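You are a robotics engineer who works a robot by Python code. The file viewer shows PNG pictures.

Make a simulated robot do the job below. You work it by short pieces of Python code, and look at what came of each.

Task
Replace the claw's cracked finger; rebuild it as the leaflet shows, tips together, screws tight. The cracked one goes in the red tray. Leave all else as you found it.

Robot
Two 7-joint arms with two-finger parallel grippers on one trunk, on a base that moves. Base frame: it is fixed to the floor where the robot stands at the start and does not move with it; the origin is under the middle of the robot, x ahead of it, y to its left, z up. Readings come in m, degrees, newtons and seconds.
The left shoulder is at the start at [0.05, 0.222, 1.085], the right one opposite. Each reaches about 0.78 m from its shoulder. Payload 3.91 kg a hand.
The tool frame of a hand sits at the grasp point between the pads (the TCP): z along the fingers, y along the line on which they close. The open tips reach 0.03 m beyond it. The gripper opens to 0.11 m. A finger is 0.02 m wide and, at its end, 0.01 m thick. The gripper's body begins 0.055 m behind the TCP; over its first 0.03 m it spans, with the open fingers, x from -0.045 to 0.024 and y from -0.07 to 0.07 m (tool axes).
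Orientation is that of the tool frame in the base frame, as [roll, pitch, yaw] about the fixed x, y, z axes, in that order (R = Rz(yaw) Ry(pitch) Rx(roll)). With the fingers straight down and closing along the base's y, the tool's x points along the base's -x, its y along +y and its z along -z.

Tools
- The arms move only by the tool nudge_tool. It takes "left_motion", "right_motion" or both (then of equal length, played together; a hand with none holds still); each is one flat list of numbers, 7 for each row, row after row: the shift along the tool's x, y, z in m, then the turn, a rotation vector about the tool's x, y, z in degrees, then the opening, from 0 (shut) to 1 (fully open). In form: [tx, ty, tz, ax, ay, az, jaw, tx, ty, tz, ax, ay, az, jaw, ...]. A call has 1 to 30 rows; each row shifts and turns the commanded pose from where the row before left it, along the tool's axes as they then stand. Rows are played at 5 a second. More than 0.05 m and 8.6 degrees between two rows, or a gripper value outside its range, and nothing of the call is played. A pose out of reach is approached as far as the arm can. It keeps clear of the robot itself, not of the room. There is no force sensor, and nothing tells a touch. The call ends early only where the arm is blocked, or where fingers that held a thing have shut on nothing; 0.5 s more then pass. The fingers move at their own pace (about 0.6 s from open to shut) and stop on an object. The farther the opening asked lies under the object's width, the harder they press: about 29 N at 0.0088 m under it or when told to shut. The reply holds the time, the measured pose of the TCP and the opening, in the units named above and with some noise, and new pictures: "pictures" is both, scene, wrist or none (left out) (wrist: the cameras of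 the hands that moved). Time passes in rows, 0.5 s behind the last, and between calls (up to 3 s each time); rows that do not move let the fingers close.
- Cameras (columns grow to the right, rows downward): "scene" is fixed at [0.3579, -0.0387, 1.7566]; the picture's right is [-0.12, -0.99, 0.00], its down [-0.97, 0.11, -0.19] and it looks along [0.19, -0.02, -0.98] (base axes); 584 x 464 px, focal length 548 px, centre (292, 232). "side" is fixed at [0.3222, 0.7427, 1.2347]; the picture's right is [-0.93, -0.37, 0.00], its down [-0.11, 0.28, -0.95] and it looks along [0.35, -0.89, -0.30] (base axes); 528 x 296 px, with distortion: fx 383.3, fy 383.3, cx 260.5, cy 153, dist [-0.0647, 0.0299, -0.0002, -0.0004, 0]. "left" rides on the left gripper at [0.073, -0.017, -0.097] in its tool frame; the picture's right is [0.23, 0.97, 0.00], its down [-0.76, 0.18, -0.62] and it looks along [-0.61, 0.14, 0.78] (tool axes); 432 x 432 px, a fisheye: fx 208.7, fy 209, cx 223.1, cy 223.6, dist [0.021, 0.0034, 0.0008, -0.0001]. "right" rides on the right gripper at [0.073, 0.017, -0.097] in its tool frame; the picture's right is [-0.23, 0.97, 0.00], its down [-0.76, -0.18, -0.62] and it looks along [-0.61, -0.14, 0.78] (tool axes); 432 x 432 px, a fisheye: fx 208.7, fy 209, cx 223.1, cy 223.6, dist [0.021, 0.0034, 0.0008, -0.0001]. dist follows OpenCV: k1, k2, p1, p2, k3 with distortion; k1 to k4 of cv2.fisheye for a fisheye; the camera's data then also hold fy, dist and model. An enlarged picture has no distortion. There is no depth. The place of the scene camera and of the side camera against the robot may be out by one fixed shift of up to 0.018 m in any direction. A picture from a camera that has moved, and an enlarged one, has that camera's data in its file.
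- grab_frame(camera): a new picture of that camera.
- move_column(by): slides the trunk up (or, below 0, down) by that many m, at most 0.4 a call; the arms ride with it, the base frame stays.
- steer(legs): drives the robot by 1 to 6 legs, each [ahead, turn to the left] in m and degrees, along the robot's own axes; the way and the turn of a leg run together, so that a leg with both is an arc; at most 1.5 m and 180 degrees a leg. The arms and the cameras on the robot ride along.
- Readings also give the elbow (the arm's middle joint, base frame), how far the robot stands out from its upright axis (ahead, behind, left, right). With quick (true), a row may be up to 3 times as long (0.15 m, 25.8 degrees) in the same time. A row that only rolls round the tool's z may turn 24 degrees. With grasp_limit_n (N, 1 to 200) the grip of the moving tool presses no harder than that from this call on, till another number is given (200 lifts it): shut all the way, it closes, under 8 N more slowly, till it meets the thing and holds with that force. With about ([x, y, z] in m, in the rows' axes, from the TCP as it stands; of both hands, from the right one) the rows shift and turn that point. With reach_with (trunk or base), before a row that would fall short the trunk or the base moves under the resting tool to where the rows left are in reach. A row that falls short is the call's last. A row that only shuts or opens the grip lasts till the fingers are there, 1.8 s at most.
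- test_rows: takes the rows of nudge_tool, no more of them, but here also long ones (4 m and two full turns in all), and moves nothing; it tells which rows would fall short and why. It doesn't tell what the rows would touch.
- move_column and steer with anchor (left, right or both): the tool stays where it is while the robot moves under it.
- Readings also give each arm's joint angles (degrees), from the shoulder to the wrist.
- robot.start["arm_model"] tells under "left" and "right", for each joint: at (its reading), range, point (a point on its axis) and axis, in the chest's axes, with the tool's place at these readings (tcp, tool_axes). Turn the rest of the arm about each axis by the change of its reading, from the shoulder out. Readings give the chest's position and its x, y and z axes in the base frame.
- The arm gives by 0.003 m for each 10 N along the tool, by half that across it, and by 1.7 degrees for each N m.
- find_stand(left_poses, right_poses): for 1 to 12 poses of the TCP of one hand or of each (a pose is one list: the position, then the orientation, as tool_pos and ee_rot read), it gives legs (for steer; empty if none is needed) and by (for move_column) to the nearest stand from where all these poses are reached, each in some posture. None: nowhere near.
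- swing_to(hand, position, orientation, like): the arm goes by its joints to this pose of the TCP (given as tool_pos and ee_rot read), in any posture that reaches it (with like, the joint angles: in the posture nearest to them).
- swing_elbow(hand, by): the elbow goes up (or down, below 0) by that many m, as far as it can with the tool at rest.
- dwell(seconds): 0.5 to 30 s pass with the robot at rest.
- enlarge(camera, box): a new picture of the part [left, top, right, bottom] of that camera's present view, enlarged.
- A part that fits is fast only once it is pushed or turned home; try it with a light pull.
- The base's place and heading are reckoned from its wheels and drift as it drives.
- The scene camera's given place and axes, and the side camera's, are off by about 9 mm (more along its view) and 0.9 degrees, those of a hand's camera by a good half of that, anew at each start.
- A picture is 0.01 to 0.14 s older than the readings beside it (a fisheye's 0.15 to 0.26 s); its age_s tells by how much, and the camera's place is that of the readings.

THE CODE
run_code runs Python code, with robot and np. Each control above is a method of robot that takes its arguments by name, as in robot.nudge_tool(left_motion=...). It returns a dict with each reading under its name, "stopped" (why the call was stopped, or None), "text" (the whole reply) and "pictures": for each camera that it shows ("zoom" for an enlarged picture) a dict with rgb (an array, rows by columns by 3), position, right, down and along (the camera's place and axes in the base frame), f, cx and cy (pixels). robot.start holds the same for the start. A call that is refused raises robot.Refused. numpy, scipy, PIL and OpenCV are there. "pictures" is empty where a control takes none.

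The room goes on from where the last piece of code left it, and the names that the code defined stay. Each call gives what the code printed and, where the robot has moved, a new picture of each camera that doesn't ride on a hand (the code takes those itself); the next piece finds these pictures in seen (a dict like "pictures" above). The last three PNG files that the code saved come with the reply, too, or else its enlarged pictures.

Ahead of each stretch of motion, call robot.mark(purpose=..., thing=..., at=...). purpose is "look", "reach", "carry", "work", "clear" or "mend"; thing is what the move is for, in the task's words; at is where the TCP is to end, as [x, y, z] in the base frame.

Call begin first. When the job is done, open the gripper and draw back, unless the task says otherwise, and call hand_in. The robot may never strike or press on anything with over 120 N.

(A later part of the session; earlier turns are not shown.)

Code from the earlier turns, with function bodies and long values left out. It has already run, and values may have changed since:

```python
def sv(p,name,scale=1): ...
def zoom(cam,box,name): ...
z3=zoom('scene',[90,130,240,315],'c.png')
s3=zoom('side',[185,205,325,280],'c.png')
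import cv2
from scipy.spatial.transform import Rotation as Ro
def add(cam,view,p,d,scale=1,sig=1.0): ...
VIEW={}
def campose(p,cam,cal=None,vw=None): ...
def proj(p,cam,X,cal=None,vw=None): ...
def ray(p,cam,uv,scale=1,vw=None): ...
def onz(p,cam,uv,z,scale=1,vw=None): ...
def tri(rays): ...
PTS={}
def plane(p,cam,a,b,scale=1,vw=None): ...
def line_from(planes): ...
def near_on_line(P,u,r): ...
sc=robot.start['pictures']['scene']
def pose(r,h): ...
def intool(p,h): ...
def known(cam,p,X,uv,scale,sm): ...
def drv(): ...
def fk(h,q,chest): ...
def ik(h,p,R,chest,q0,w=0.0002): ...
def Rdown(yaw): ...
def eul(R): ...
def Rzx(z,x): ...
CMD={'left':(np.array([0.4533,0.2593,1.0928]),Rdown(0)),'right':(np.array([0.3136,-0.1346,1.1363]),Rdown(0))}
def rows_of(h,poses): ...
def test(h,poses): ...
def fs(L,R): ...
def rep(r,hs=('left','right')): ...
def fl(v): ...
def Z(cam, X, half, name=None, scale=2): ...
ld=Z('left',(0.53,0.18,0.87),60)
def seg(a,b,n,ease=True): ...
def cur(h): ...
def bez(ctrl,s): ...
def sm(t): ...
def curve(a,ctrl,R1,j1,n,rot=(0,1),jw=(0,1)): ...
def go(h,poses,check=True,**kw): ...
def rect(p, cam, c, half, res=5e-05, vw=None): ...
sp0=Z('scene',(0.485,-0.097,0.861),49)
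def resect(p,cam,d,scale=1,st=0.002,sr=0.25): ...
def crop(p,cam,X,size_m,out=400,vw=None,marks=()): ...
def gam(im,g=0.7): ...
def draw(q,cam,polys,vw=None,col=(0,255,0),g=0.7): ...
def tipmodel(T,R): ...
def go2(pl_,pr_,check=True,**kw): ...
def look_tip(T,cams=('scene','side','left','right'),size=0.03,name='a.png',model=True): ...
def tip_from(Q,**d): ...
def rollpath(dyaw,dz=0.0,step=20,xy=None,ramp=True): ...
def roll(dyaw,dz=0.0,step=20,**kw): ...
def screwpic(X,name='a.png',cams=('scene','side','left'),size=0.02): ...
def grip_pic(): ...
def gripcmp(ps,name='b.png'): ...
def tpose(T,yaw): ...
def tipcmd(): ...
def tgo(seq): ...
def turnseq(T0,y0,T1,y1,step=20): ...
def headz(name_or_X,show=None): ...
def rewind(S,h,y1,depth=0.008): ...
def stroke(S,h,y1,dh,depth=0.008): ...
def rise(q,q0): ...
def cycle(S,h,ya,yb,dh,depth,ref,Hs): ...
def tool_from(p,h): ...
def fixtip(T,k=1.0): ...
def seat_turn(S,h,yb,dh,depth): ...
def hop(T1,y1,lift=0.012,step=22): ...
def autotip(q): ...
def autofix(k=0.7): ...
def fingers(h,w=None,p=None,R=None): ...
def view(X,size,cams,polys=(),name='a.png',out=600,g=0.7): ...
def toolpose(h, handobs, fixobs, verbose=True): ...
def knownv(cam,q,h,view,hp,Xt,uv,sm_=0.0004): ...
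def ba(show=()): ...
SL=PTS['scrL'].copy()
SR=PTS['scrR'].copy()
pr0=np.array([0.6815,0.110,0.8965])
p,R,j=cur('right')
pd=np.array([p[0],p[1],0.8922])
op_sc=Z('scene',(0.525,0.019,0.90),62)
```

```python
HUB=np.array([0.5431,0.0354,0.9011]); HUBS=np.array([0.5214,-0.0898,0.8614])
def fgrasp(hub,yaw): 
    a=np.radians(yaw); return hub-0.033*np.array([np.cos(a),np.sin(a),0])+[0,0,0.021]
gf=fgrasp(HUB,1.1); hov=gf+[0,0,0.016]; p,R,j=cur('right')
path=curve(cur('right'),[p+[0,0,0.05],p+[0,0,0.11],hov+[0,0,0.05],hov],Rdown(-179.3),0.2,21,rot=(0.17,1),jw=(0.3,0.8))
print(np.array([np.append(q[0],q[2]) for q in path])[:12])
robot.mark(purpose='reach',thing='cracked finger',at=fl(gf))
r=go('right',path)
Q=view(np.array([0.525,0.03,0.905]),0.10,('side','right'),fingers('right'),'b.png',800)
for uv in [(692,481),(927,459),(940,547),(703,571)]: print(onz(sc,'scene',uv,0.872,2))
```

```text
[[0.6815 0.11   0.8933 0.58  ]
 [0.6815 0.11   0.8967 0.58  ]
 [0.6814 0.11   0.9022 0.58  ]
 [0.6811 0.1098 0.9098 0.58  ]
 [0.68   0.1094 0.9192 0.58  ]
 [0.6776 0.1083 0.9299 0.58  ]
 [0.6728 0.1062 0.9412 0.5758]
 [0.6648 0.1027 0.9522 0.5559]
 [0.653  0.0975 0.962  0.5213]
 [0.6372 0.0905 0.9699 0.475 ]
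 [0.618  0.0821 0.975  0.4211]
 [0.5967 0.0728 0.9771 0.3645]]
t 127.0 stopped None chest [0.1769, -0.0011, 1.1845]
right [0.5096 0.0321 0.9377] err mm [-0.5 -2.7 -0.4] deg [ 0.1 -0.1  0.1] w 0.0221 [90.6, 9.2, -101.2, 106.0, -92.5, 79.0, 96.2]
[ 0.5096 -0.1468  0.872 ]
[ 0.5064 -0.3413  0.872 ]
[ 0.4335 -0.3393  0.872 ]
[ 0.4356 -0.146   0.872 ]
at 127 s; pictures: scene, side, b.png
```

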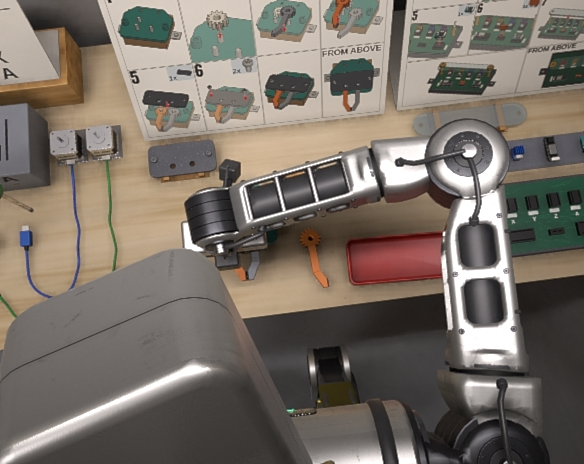

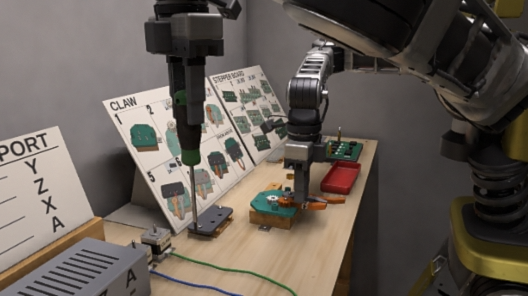

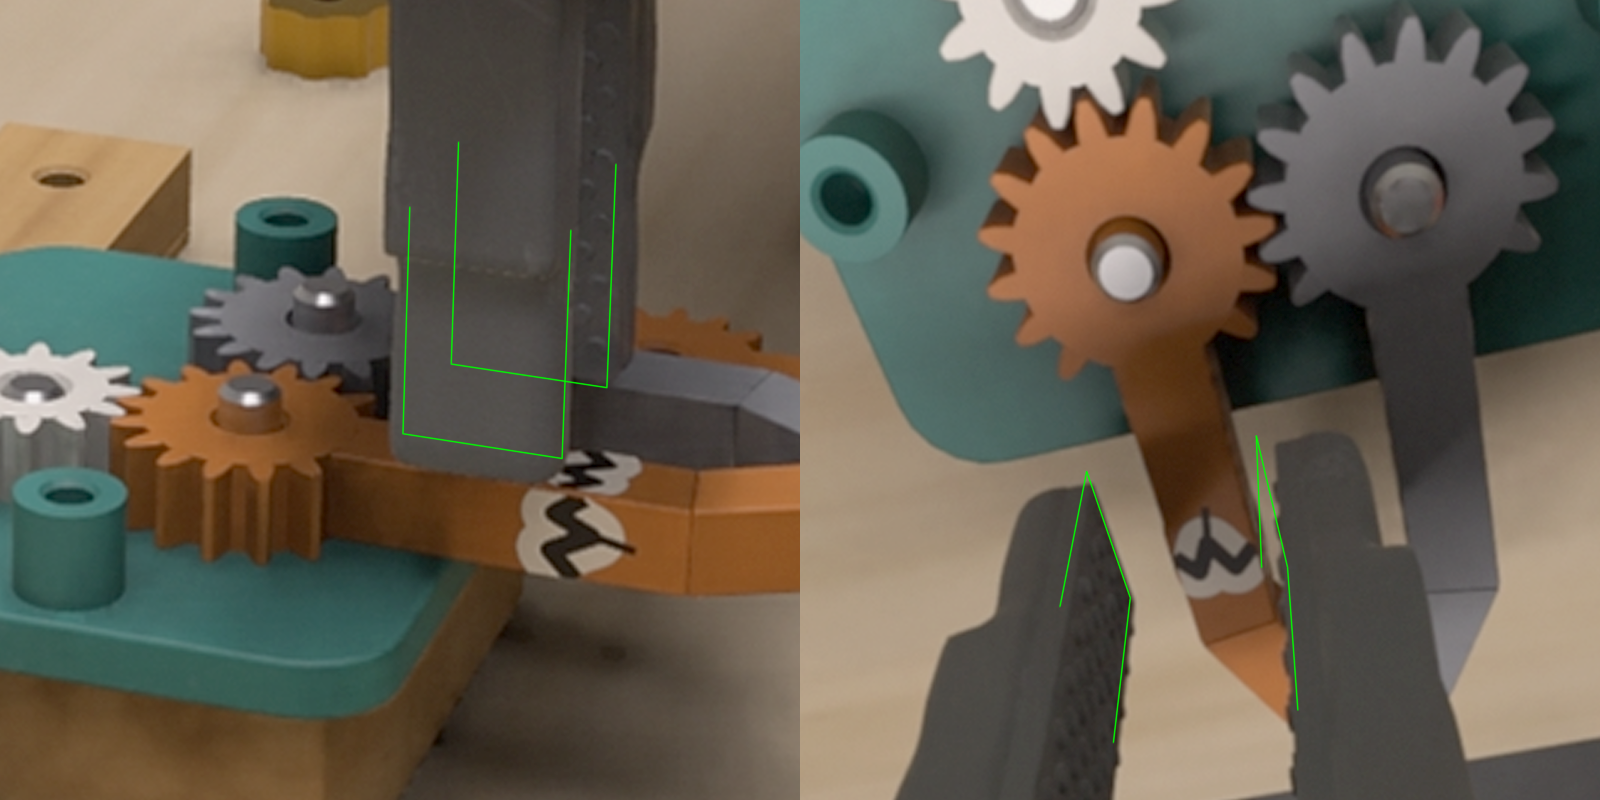

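```python
HUBG=np.array([0.595-410*0.000125,0.079-610*0.000125,0.9011]); POSTL=np.array([SL[0],SL[1],0.9029]); POSTR=np.array([SR[0],SR[1],0.9029])
q=Q['right']
ho=[(q,X,np.array(uv,float)) for X,uv in ((HUB,(328,257)),(HUBG,(604,191)),(PTS['gKi'],(607,592)),(PTS['gKo'],(698,589)),(PTS['oKo'],(405,645)),(PTS['oKi'],(477,620)),(POSTL,(43,199)))]
fo=[(Q['side'],'side',(-0.01,0.0115,0.03),(607,381))]
pt,Rt=toolpose('right',ho,fo)
assert np.linalg.norm(pt-CMD['right'][0])<0.003
CMD['right']=(pt.copy(),CMD['right'][1])
r=go('right',curve(cur('right'),[gf+[0,0,0.01],gf],Rdown(-179.1),0.2,5))
Q=view(np.array([0.525,0.03,0.905]),0.10,('side','right'),fingers('right'),'b.png',800)
```

```text
d mm [-0.52 -0.48  0.88] deg [0.   0.03 0.2 ] [ 0.2  0.  -0.6 -0.2  3.4  1.  -0.4 -0.5 -1.2 -0.1 -0.7  0.2  0.5  1.1  1.9 -0.7]
t 128.6 stopped None chest [0.1769, -0.0011, 1.1845]
right [0.5109 0.0327 0.9224] err mm [ 0.8 -2.1  0.3] deg [ 0.1 -0.1 -0.1] w 0.0221 [88.9, 8.8, -102.8, 104.9, -94.5, 77.7, 96.0]
at 129 s; pictures: scene, side, b.png
```

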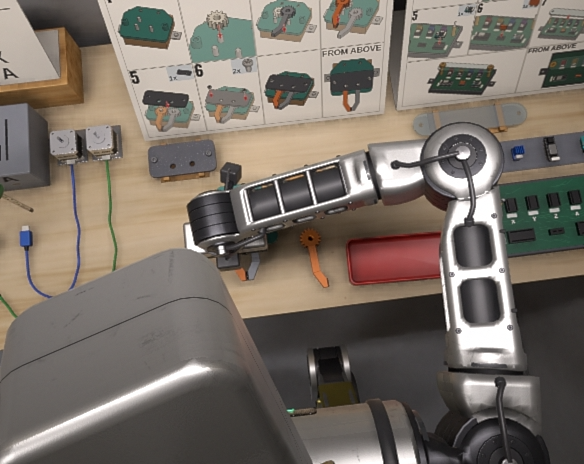

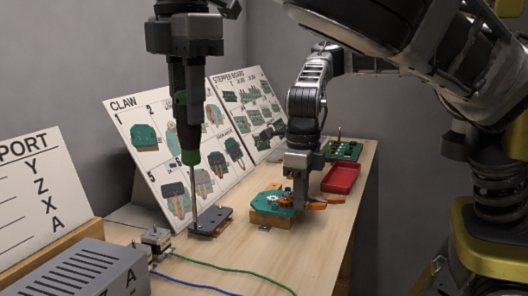

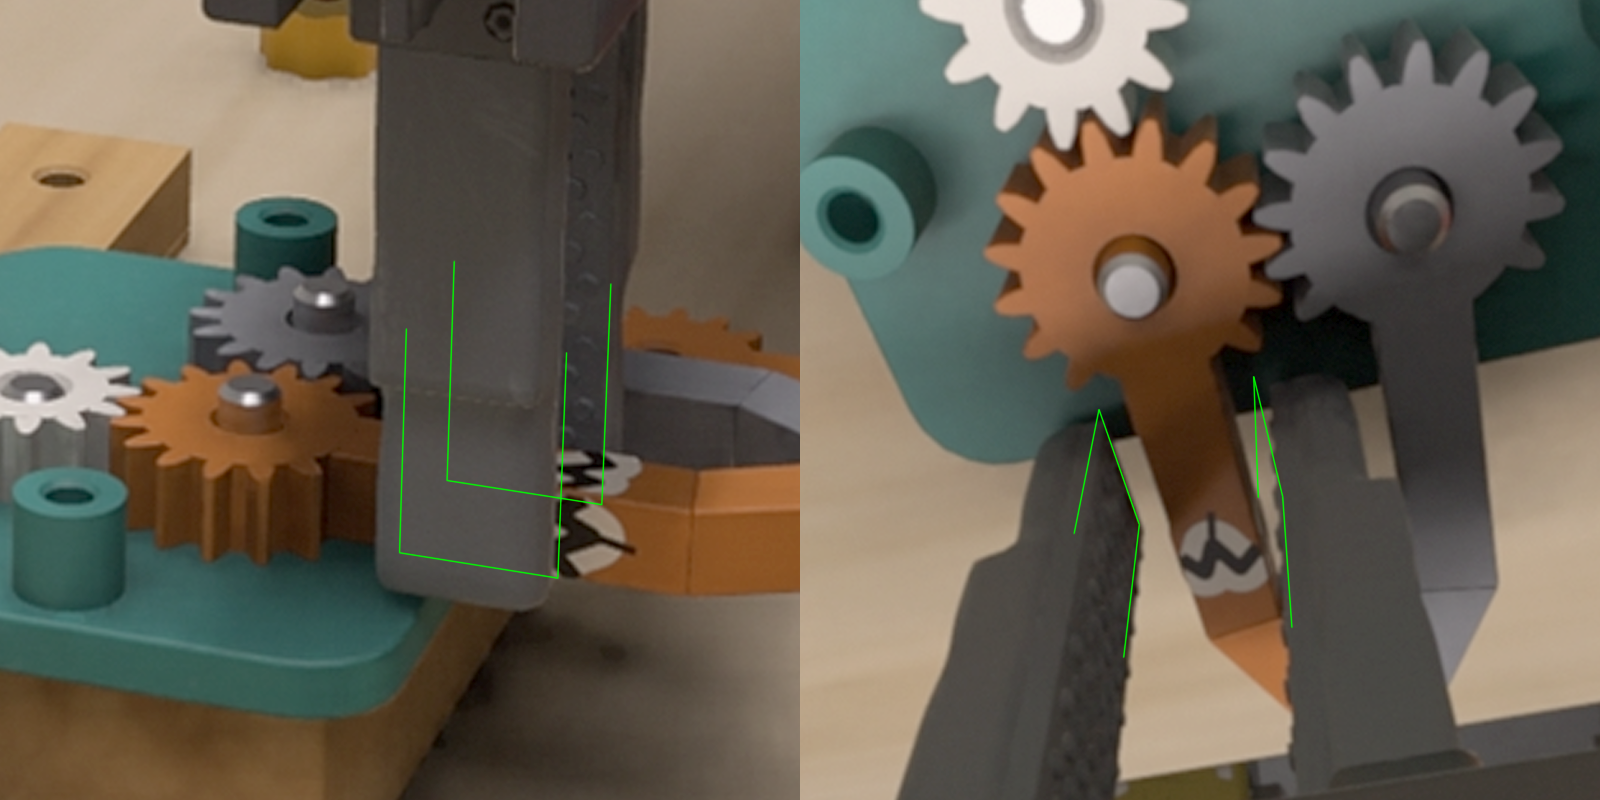

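```python
def toolrect(zt,name=None,res=0.0001,pic=None,grid=True):
    # view of the plane z=zt in the right tool's frame; up=+x tool, right=+y tool
    z=pic or robot.enlarge(camera='right',box=[160,105,300,245])['pictures']['zoom']
    im=np.ascontiguousarray(gam(rect(intool(z,'right'),'right',np.array([0.02,0.01,zt]),(0.05,0.045),res)[:,::-1]))
    if grid:
        for y in (-0.006,0.006): cv2.line(im,(int((y+0.035)/res),0),(int((y+0.035)/res),im.shape[0]),(0,255,0),1)
        cv2.circle(im,(int(round(0.035/res)),int(round(0.037/res))),int(0.005/res),(0,255,0),1)
        cv2.circle(im,(int(round(0.035/res)),int(round(0.037/res))),int(0.0177/res),(0,255,0),1)
    if name: sv(im,name)
    return z
z=toolrect(0.021,'a.png')
```

```text
at 129 s; pictures: a.png
```

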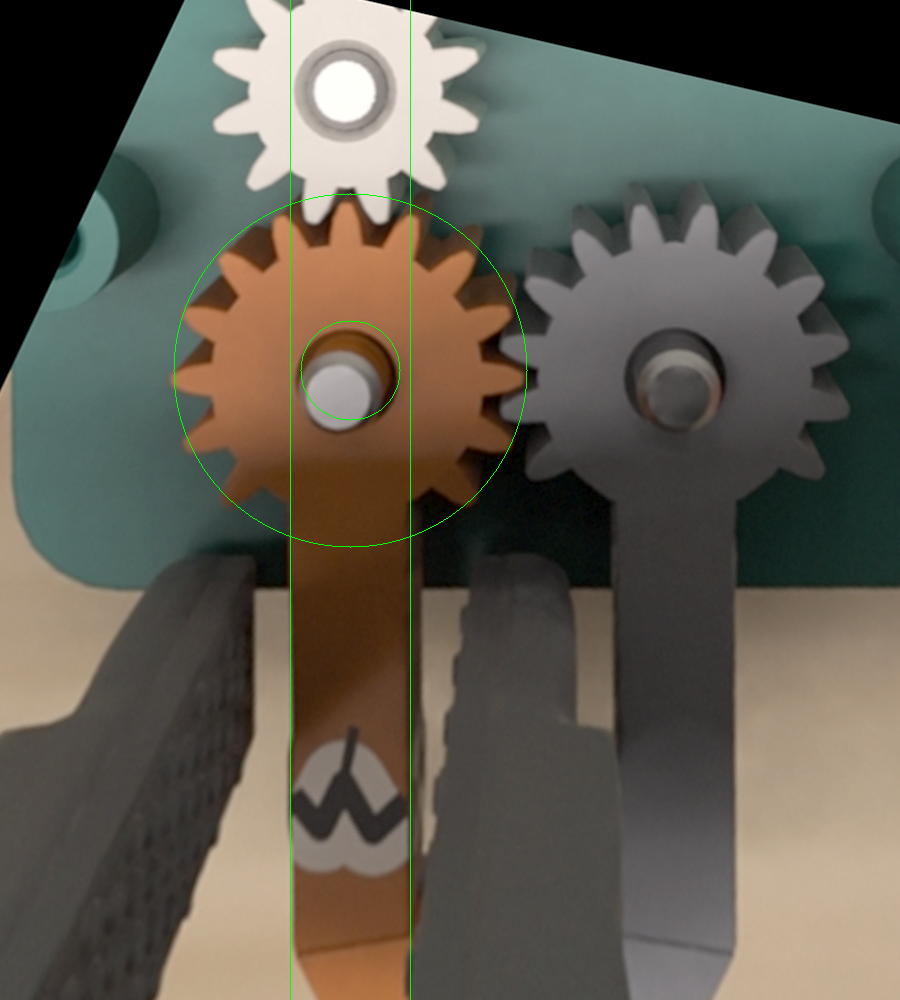

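```python
p,R,j=cur('right')
r=go('right',[(p,R,0.14),(p,R,0.0)],check=False); FIN0=(p.copy(),R.copy(),r)
ref_f=toolrect(0.021,'a.png'); ref_fs=Z('side',(0.53,0.02,0.90),46)
robot.mark(purpose='carry',thing='cracked finger',at=[0.472,-0.225,0.886])
r=go('right',seg(cur('right'),(p+[0,0,0.028],R,0.0),7))
ref_up=toolrect(0.021); FIN1=r
Q=view(np.array([0.525,0.03,0.905]),0.13,('side','right'),(),'b.png',700)
```

```text
t 129.1 stopped None chest [0.1769, -0.0011, 1.1845]
right [0.5109 0.0327 0.9223] err mm [ 0.8 -2.1  0.2] deg [ 0.1 -0.1 -0.1] w 0.0106 [88.9, 8.8, -102.8, 104.9, -94.5, 77.7, 96.0]
t 130.8 stopped None chest [0.1769, -0.0011, 1.1845]
right [0.5106 0.0328 0.9496] err mm [ 0.5 -2.  -0.5] deg [ 0.1 -0.1  0. ] w 0.0106 [91.5, 9.3, -100.0, 106.0, -91.3, 80.1, 95.9]
at 131 s; pictures: scene, side, a.png, b.png
```

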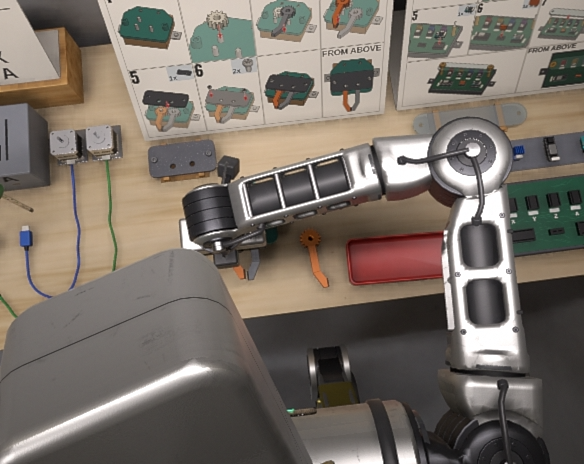

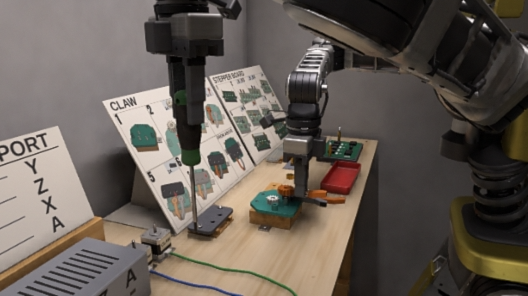

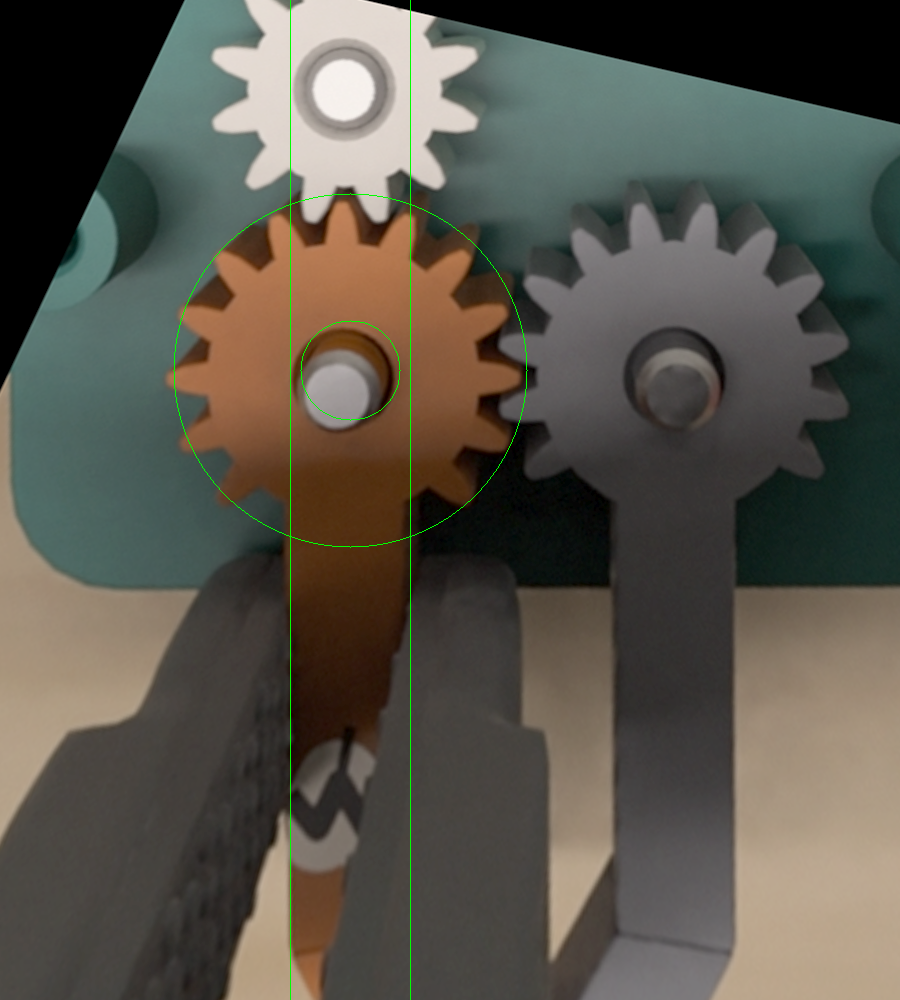

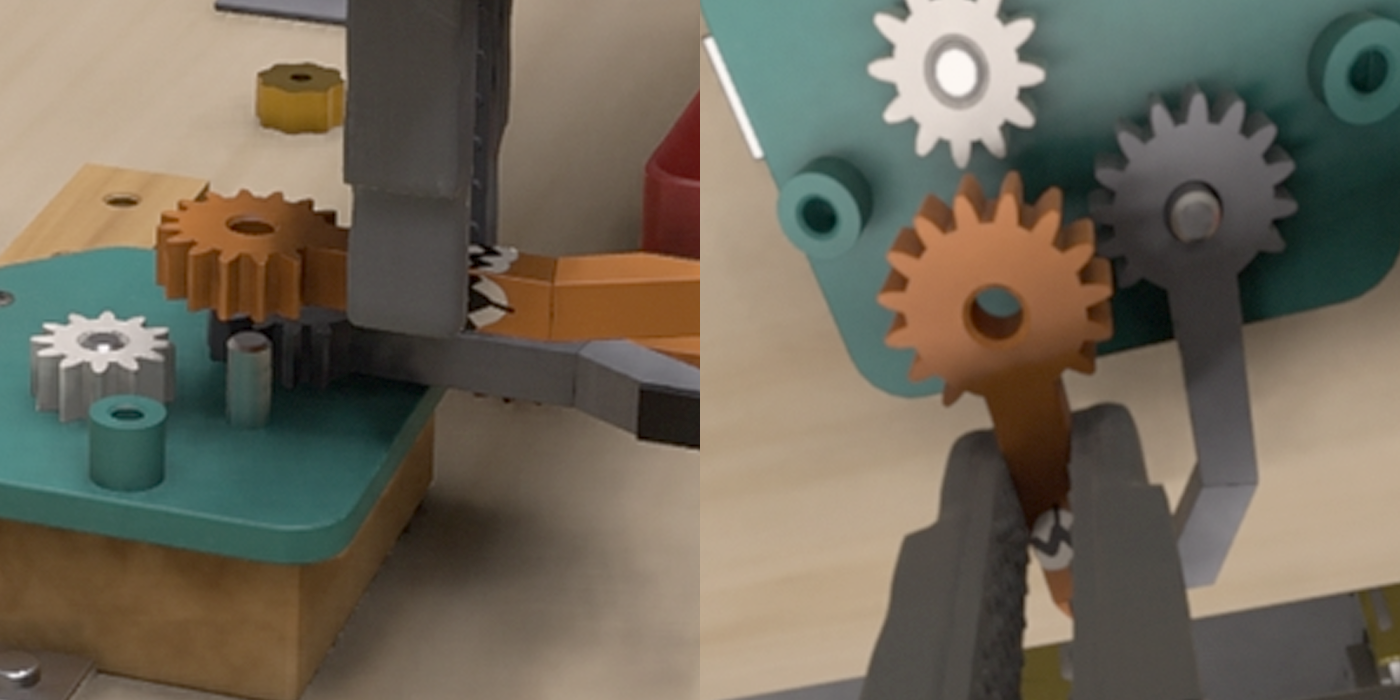

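```python
pt_=np.array([0.471,-0.232,0.8858]); p,R,j=cur('right')
path=curve(cur('right'),[p+[0,-0.02,0.03],pt_+[0,0,0.10],pt_+[0,0,0.05],pt_],Rdown(-95),0.0,21,rot=(0.0,0.78))
r=go('right',path)
Q=view(np.array([0.471,-0.232,0.86]),0.16,('side','right'),(),'b.png',700)
```

```text
t 135.4 stopped None chest [0.1769, -0.0011, 1.1846]
right [ 0.4725 -0.2345  0.8868] err mm [ 1.5 -2.5  1. ] deg [-0.18  0.22  0.1 ] w 0.0106 [87.4, 65.3, -113.7, 133.5, -109.4, 72.4, -13.5]
at 135 s; pictures: scene, side, b.png
```

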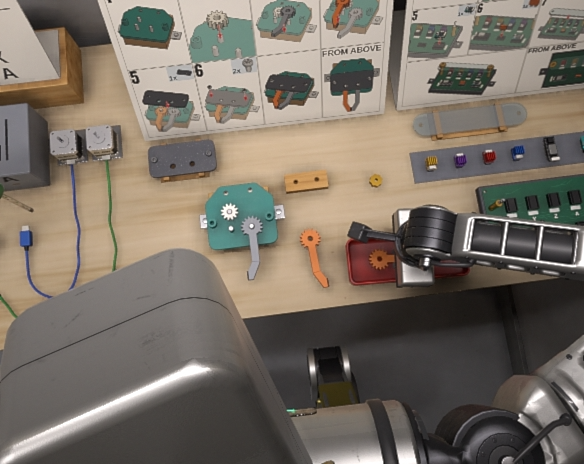

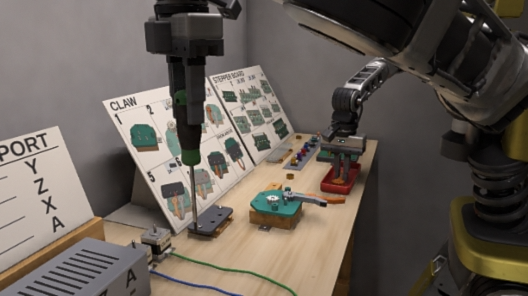

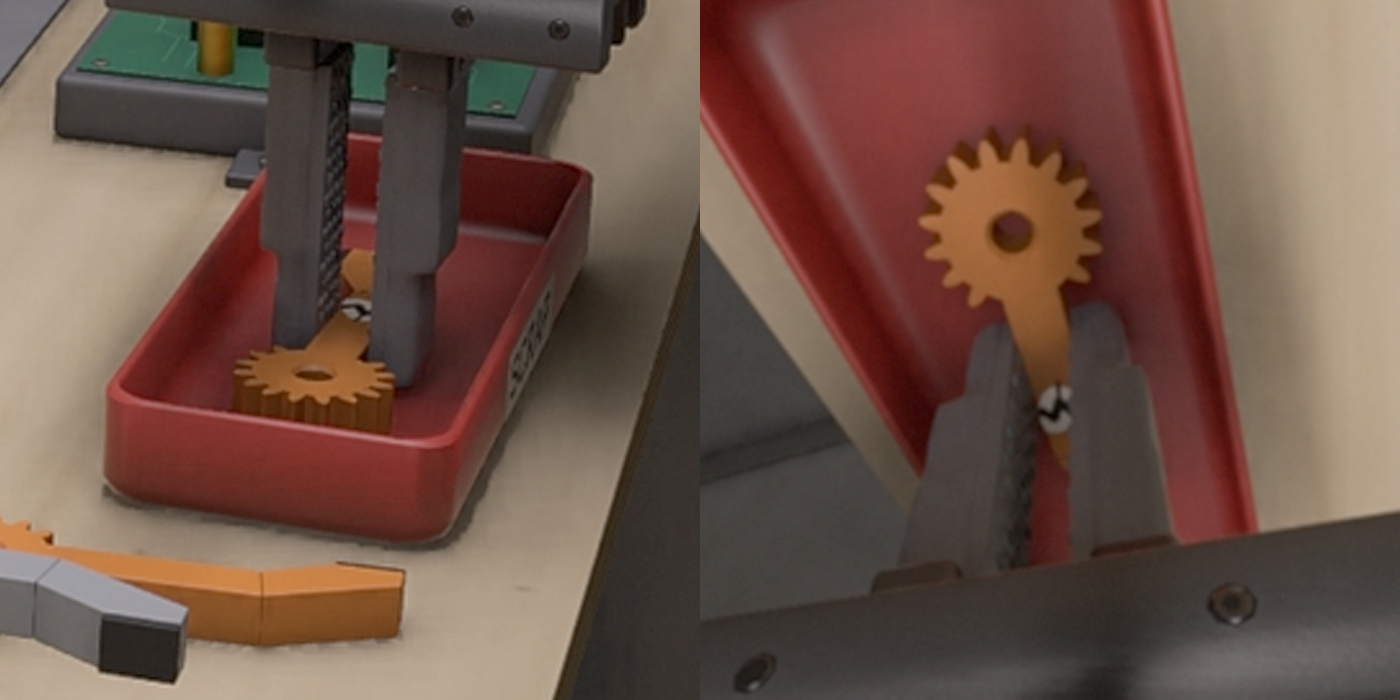

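```python
p,R,j=cur('right')
robot.mark(purpose='clear',thing='cracked finger',at=fl(p+[0,0,0.04]))
r=go('right',[(p-[0,0,0.0005],R,0.0),(p-[0,0,0.0005],R,0.2)],check=False)
op2=Z('scene',(0.525,0.019,0.90),62); op2s=Z('side',(0.53,0.02,0.90),46,'b.png')
sv(np.hstack([rect(z_,'scene',np.array((0.525,0.019,0.9011)),(0.07,0.04),0.00015) for z_ in (op_sc,op2)]),'a.png')
gs=fgrasp(HUBS,3.9)+[0.0008,0,0]; hov=gs+[0,0,0.016]; p,R,j=cur('right')
path=curve(cur('right'),[p+[0,0,0.04],p+[0,0,0.07],hov+[0,0,0.05],hov],Rdown(-176.3),0.2,20,rot=(0.24,1))
print(np.array([q[0] for q in path])[2:17:2])
robot.mark(purpose='reach',thing='new finger',at=fl(gs))
r=go('right',path)
z=toolrect(0.037,'c.png')
```

```text
t 136.0 stopped None chest [0.177, -0.0012, 1.1846]
right [ 0.4725 -0.2341  0.8833] err mm [ 1.5 -2.1 -2. ] deg [-0.18  0.22  0.1 ] w 0.0221 [87.2, 65.2, -113.8, 133.4, -109.5, 72.3, -13.5]
[[ 0.471  -0.2319  0.8938]
 [ 0.4712 -0.2304  0.9071]
 [ 0.4722 -0.2229  0.9224]
 [ 0.4748 -0.2033  0.9347]
 [ 0.479  -0.1707  0.9393]
 [ 0.4838 -0.1342  0.9343]
 [ 0.4874 -0.1067  0.9222]
 [ 0.489  -0.0944  0.9085]]
t 140.4 stopped None chest [0.1769, -0.0011, 1.1848]
right [ 0.4896 -0.0932  0.8978] err mm [ 0.3 -1.2 -0.6] deg [ 0.01 -0.1   0.1 ] w 0.0221 [83.8, 34.3, -104.7, 124.4, -104.8, 78.1, 88.6]
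at 140 s; pictures: scene, side, b.png, a.png, c.png
```

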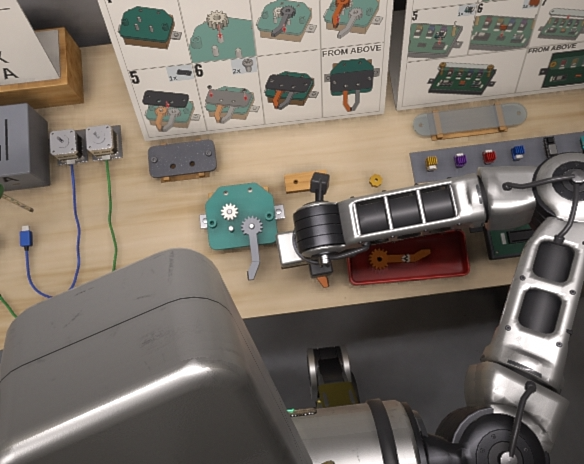

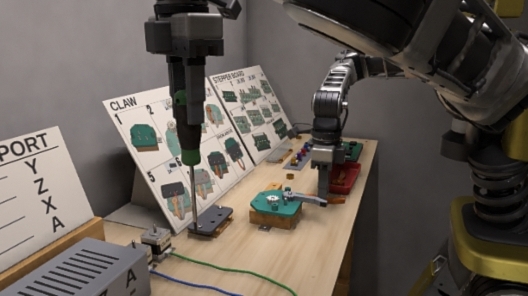

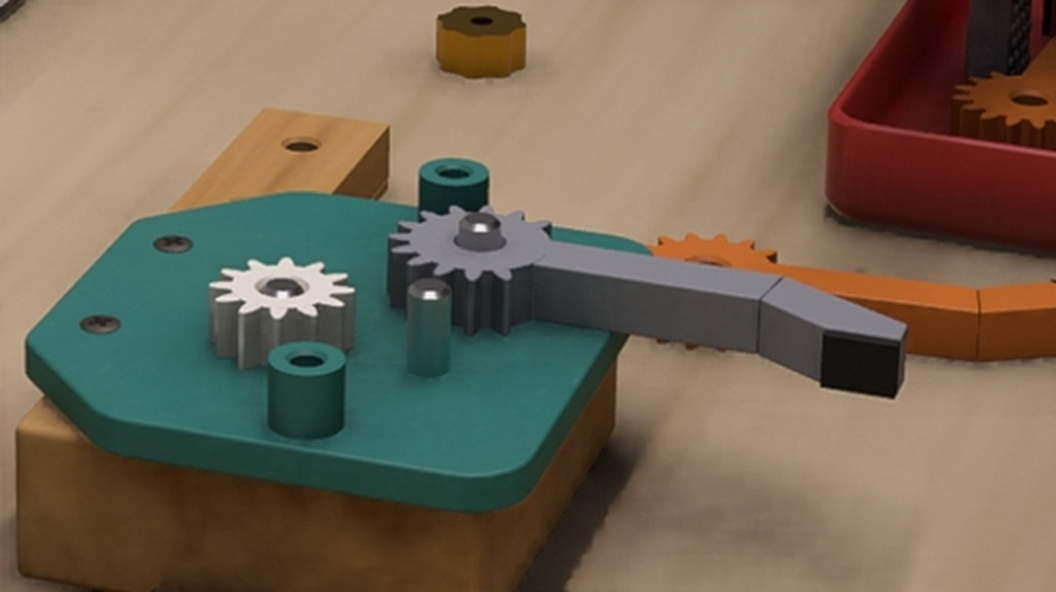

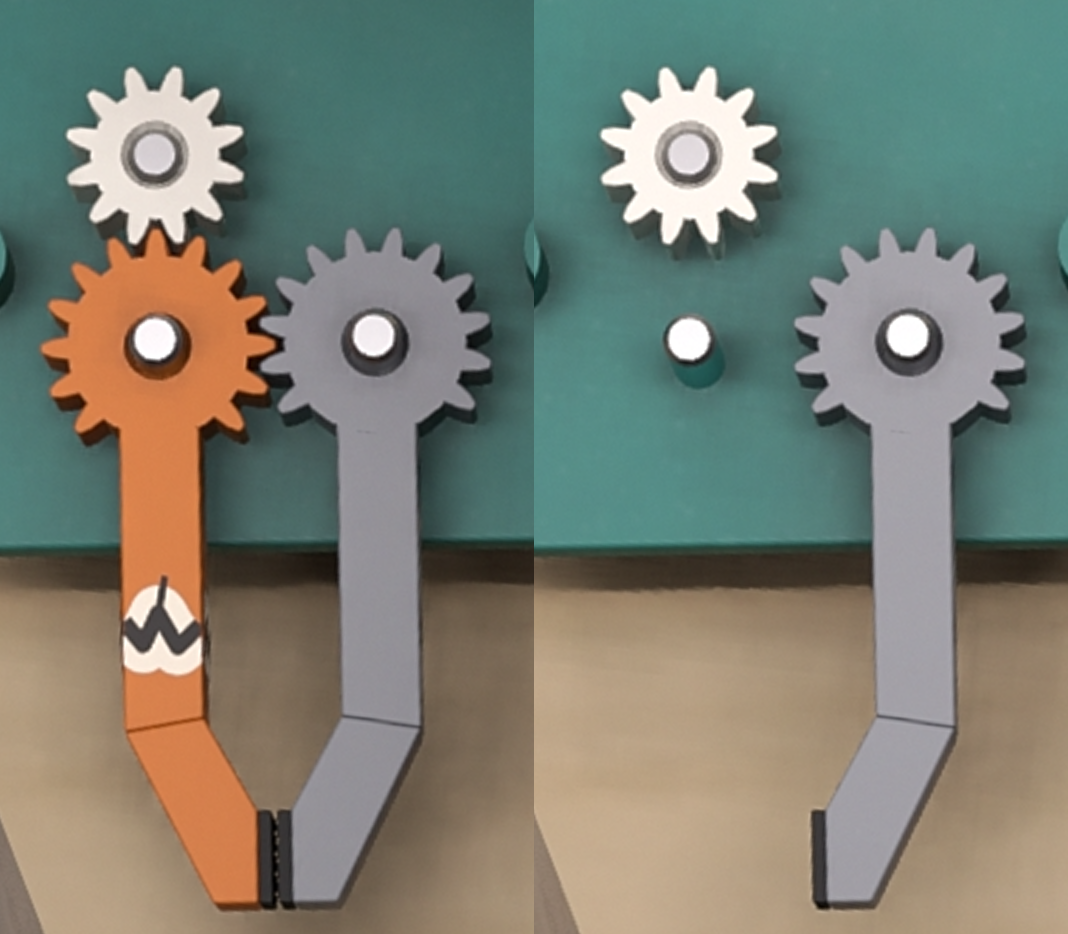

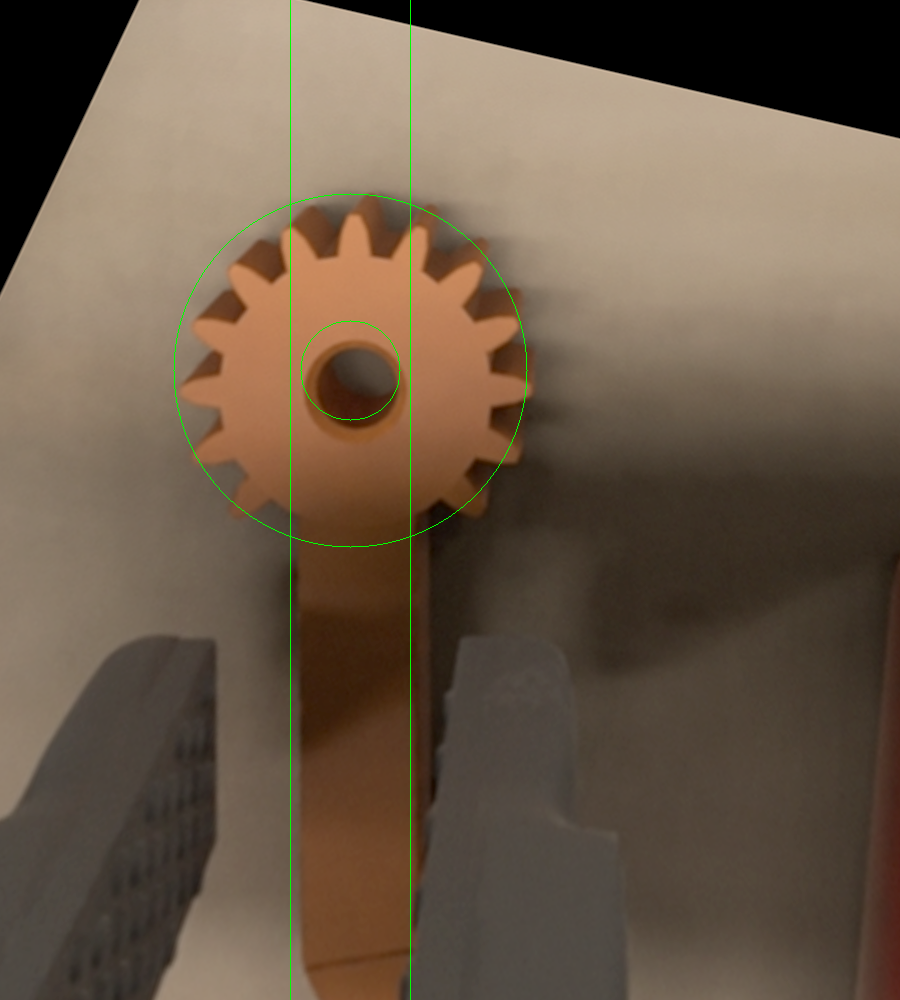

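```python
p,R,j=cur('right'); g=p+R@np.array([-0.0012,0.0012,0.016])
r=go('right',curve(cur('right'),[g+[0,0,0.01],g],Rdown(-176.0),0.2,5))
toolrect(0.021,'a.png')
p,R,j=cur('right')
r=go('right',[(p,R,0.14),(p,R,0.0)],check=False)
toolrect(0.021,'b.png');
```

```text
t 141.6 stopped None chest [0.1769, -0.0011, 1.1848]
right [ 0.4896 -0.0964  0.8809] err mm [ 1.4 -3.1 -1.5] deg [ 0.01 -0.1  -0.1 ] w 0.0221 [81.9, 34.4, -106.1, 123.6, -107.4, 76.8, 88.3]
t 142.5 stopped None chest [0.1769, -0.0011, 1.1848]
right [ 0.4897 -0.0964  0.8807] err mm [ 1.5 -3.1 -1.7] deg [ 0.   0.  -0.1] w 0.0113 [81.8, 34.4, -106.1, 123.6, -107.4, 76.8, 88.3]
at 143 s; pictures: scene, side, a.png, b.png
```

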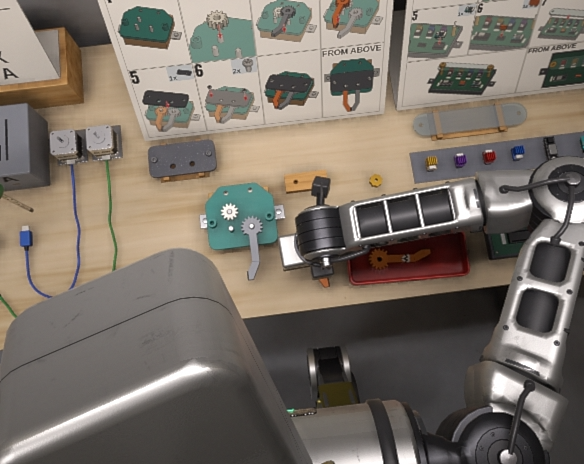

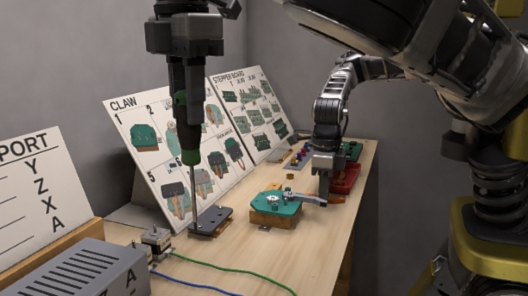

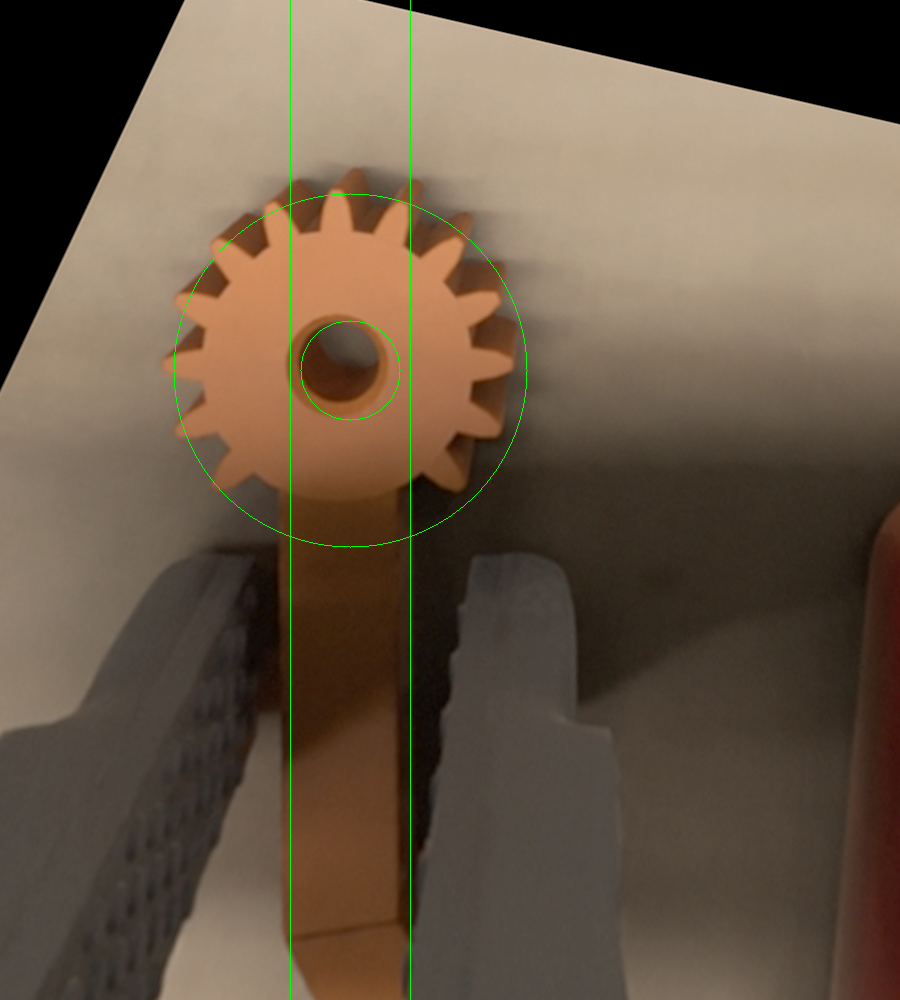

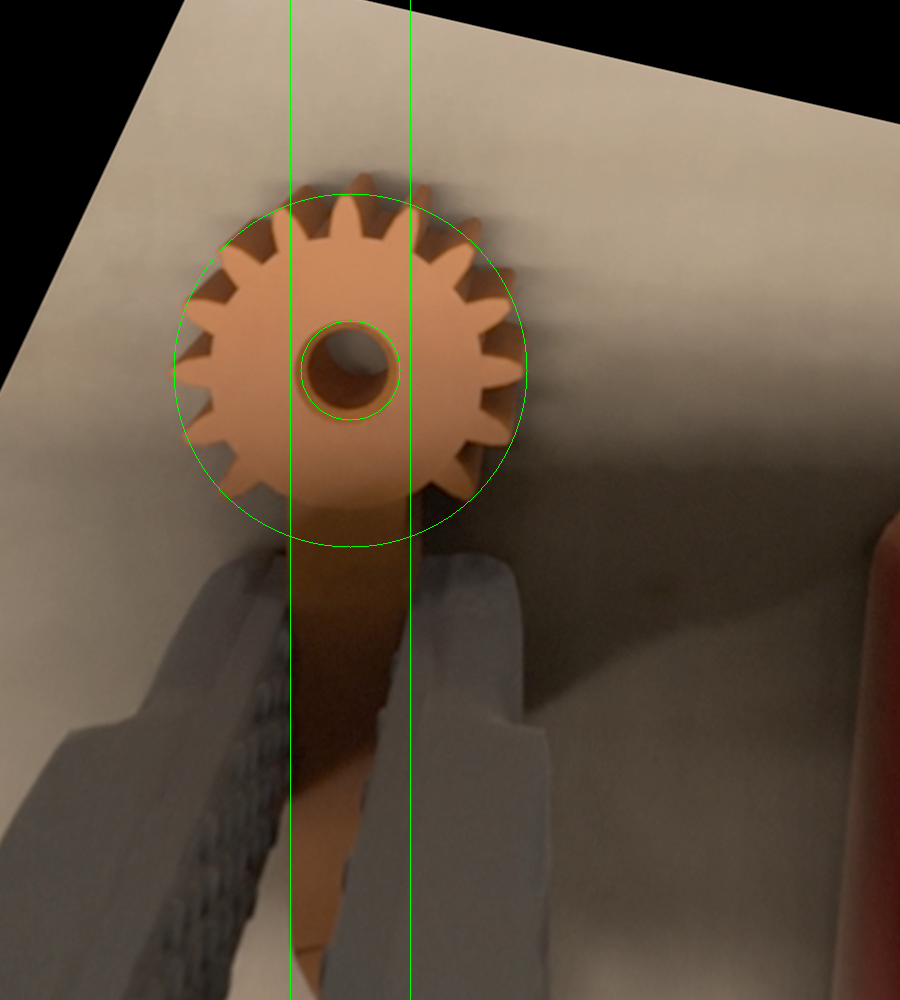

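```python
p,R,j=cur('right'); seat=FIN0[0]+FIN0[1]@np.array([-0.0008,0,0]); hov=seat+[0,0,0.021]
path=curve(cur('right'),[p+[0,0,0.06],p+[0,0,0.13],hov+[0,0,0.04],hov],FIN0[1],0.0,14)
print(np.array([q[0] for q in path])[3:12])
robot.mark(purpose='carry',thing='new finger',at=fl(seat))
r=go('right',path)
zh=toolrect(0.042,'a.png'); toolrect(0.021,'b.png',pic=zh)
hs=Z('side',(0.53,0.02,0.90),46,'c.png')
```

```text
[[ 0.4886 -0.0904  0.927 ]
 [ 0.4897 -0.0842  0.9465]
 [ 0.4917 -0.072   0.9636]
 [ 0.4948 -0.0533  0.9751]
 [ 0.4986 -0.03    0.9793]
 [ 0.5026 -0.006   0.9765]
 [ 0.5059  0.0139  0.9688]
 [ 0.508   0.0269  0.9594]
 [ 0.509   0.033   0.9508]]
t 145.6 stopped None chest [0.1785, -0.0002, 1.1862]
right [0.5103 0.033  0.9427] err mm [ 1.  -1.8 -0.4] deg [ 0.2 -0.2  0.2] w 0.0113 [87.5, 9.6, -97.8, 106.2, -95.0, 82.7, 96.0]
at 146 s; pictures: scene, side, a.png, b.png, c.png
```

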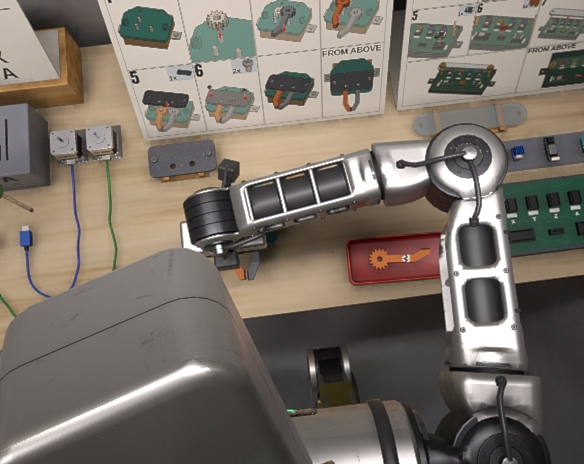

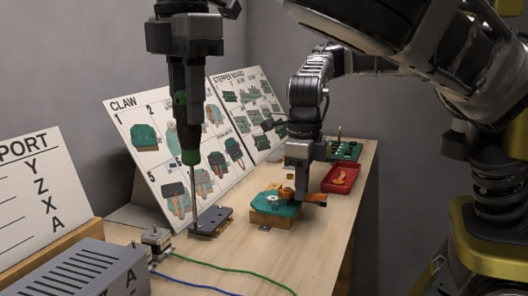

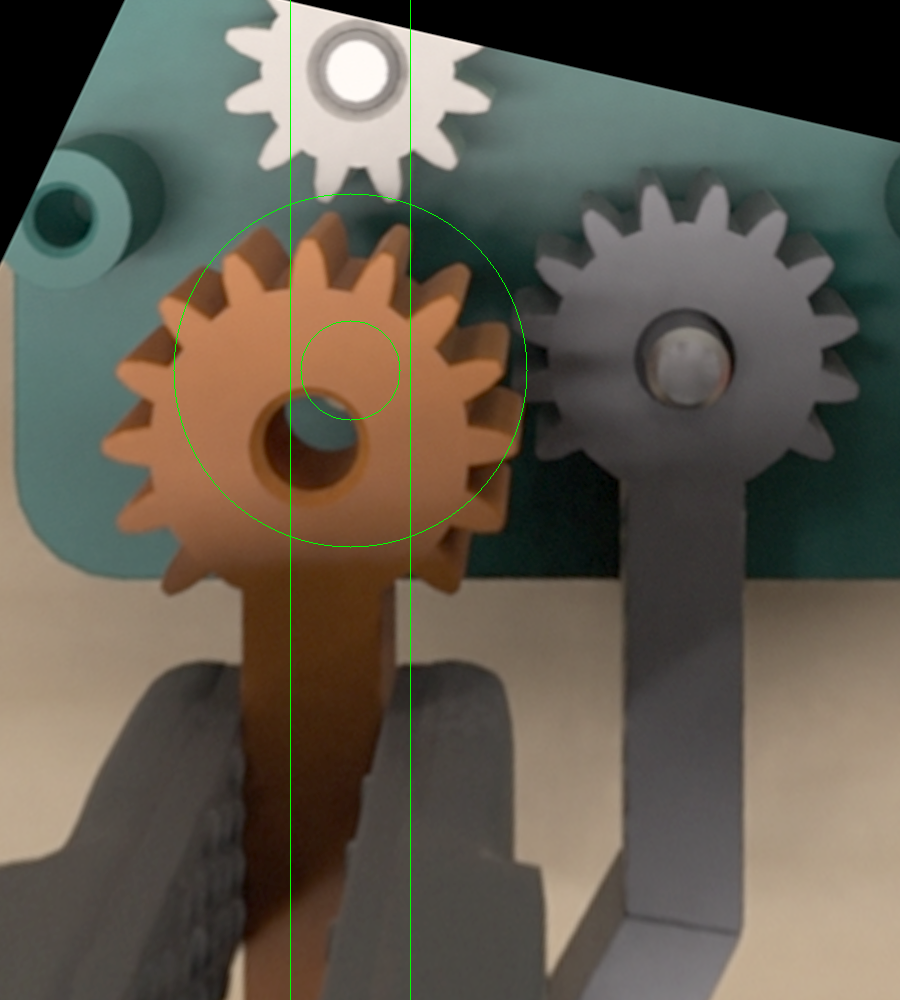

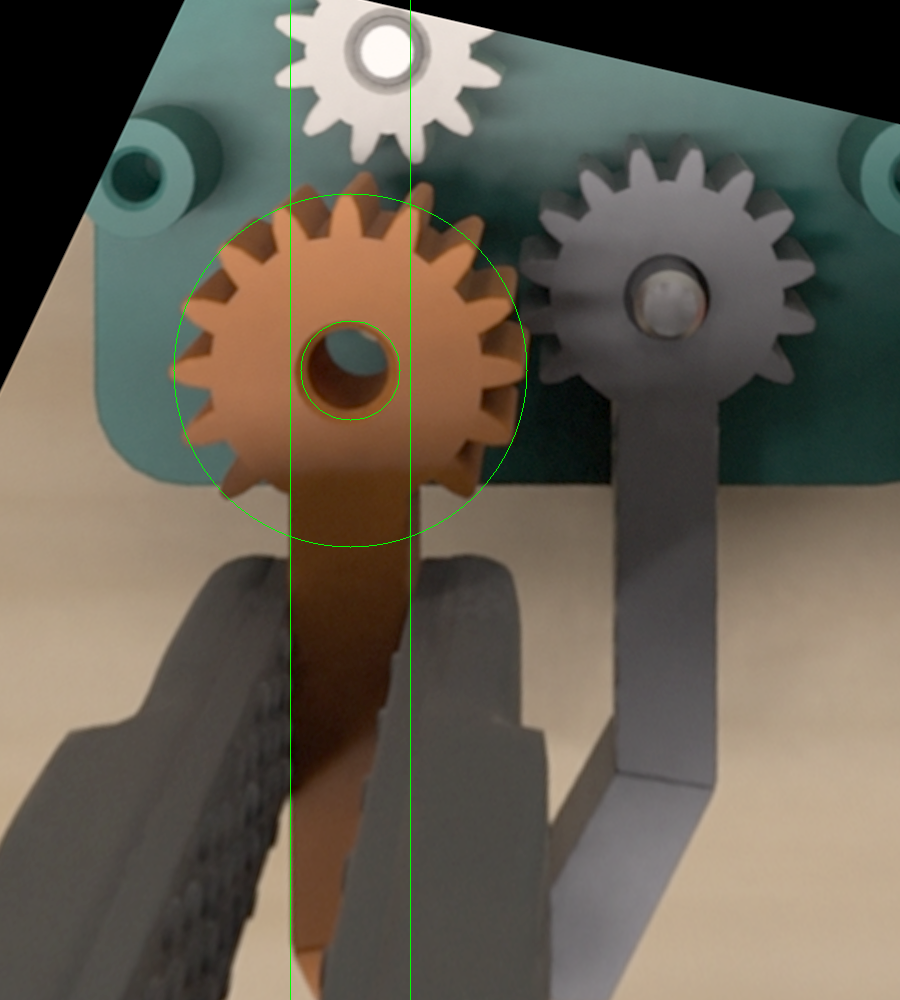

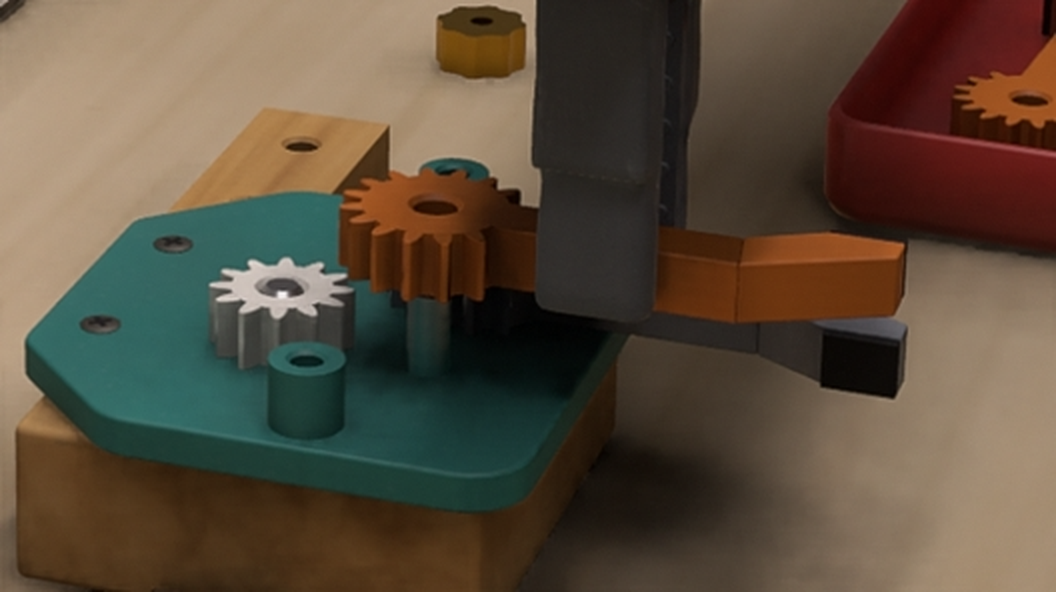

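```python
p,R,j=cur('right'); hubt=np.array([0.0329,-0.0003,0.021])
R1=Ro.from_euler('z',-0.3,degrees=True).as_matrix()@R
p1=p+R@(hubt+[0.0011,0.0012,0])-R1@hubt
r=go('right',[((p+p1)/2-[0,0,0.0005],R1,0.0),(p1-[0,0,0.0015],R1,0.0),(p1-[0,0,0.0035],R1,0.0),(p1-[0,0,0.006],R1,0.0),(p1-[0,0,0.0075],R1,0.0)])
zh=toolrect(0.0345,'a.png')
hs=Z('side',(0.53,0.02,0.90),46,'c.png')
print(proj(hs,'side',HUB+[0,0,0.0135])*2,proj(hs,'side',HUB)*2)
```

```text
t 146.9 stopped None chest [0.1783, 0.0, 1.1862]
right [0.5118 0.0314 0.9368] err mm [ 1.4 -2.3  1.2] deg [ 0.2 -0.3  0.1] w 0.0113 [86.9, 9.9, -98.4, 106.1, -95.9, 82.1, 96.3]
[429.7431 244.4995] [428.2335 311.7786]
at 147 s; pictures: scene, side, a.png, c.png
```

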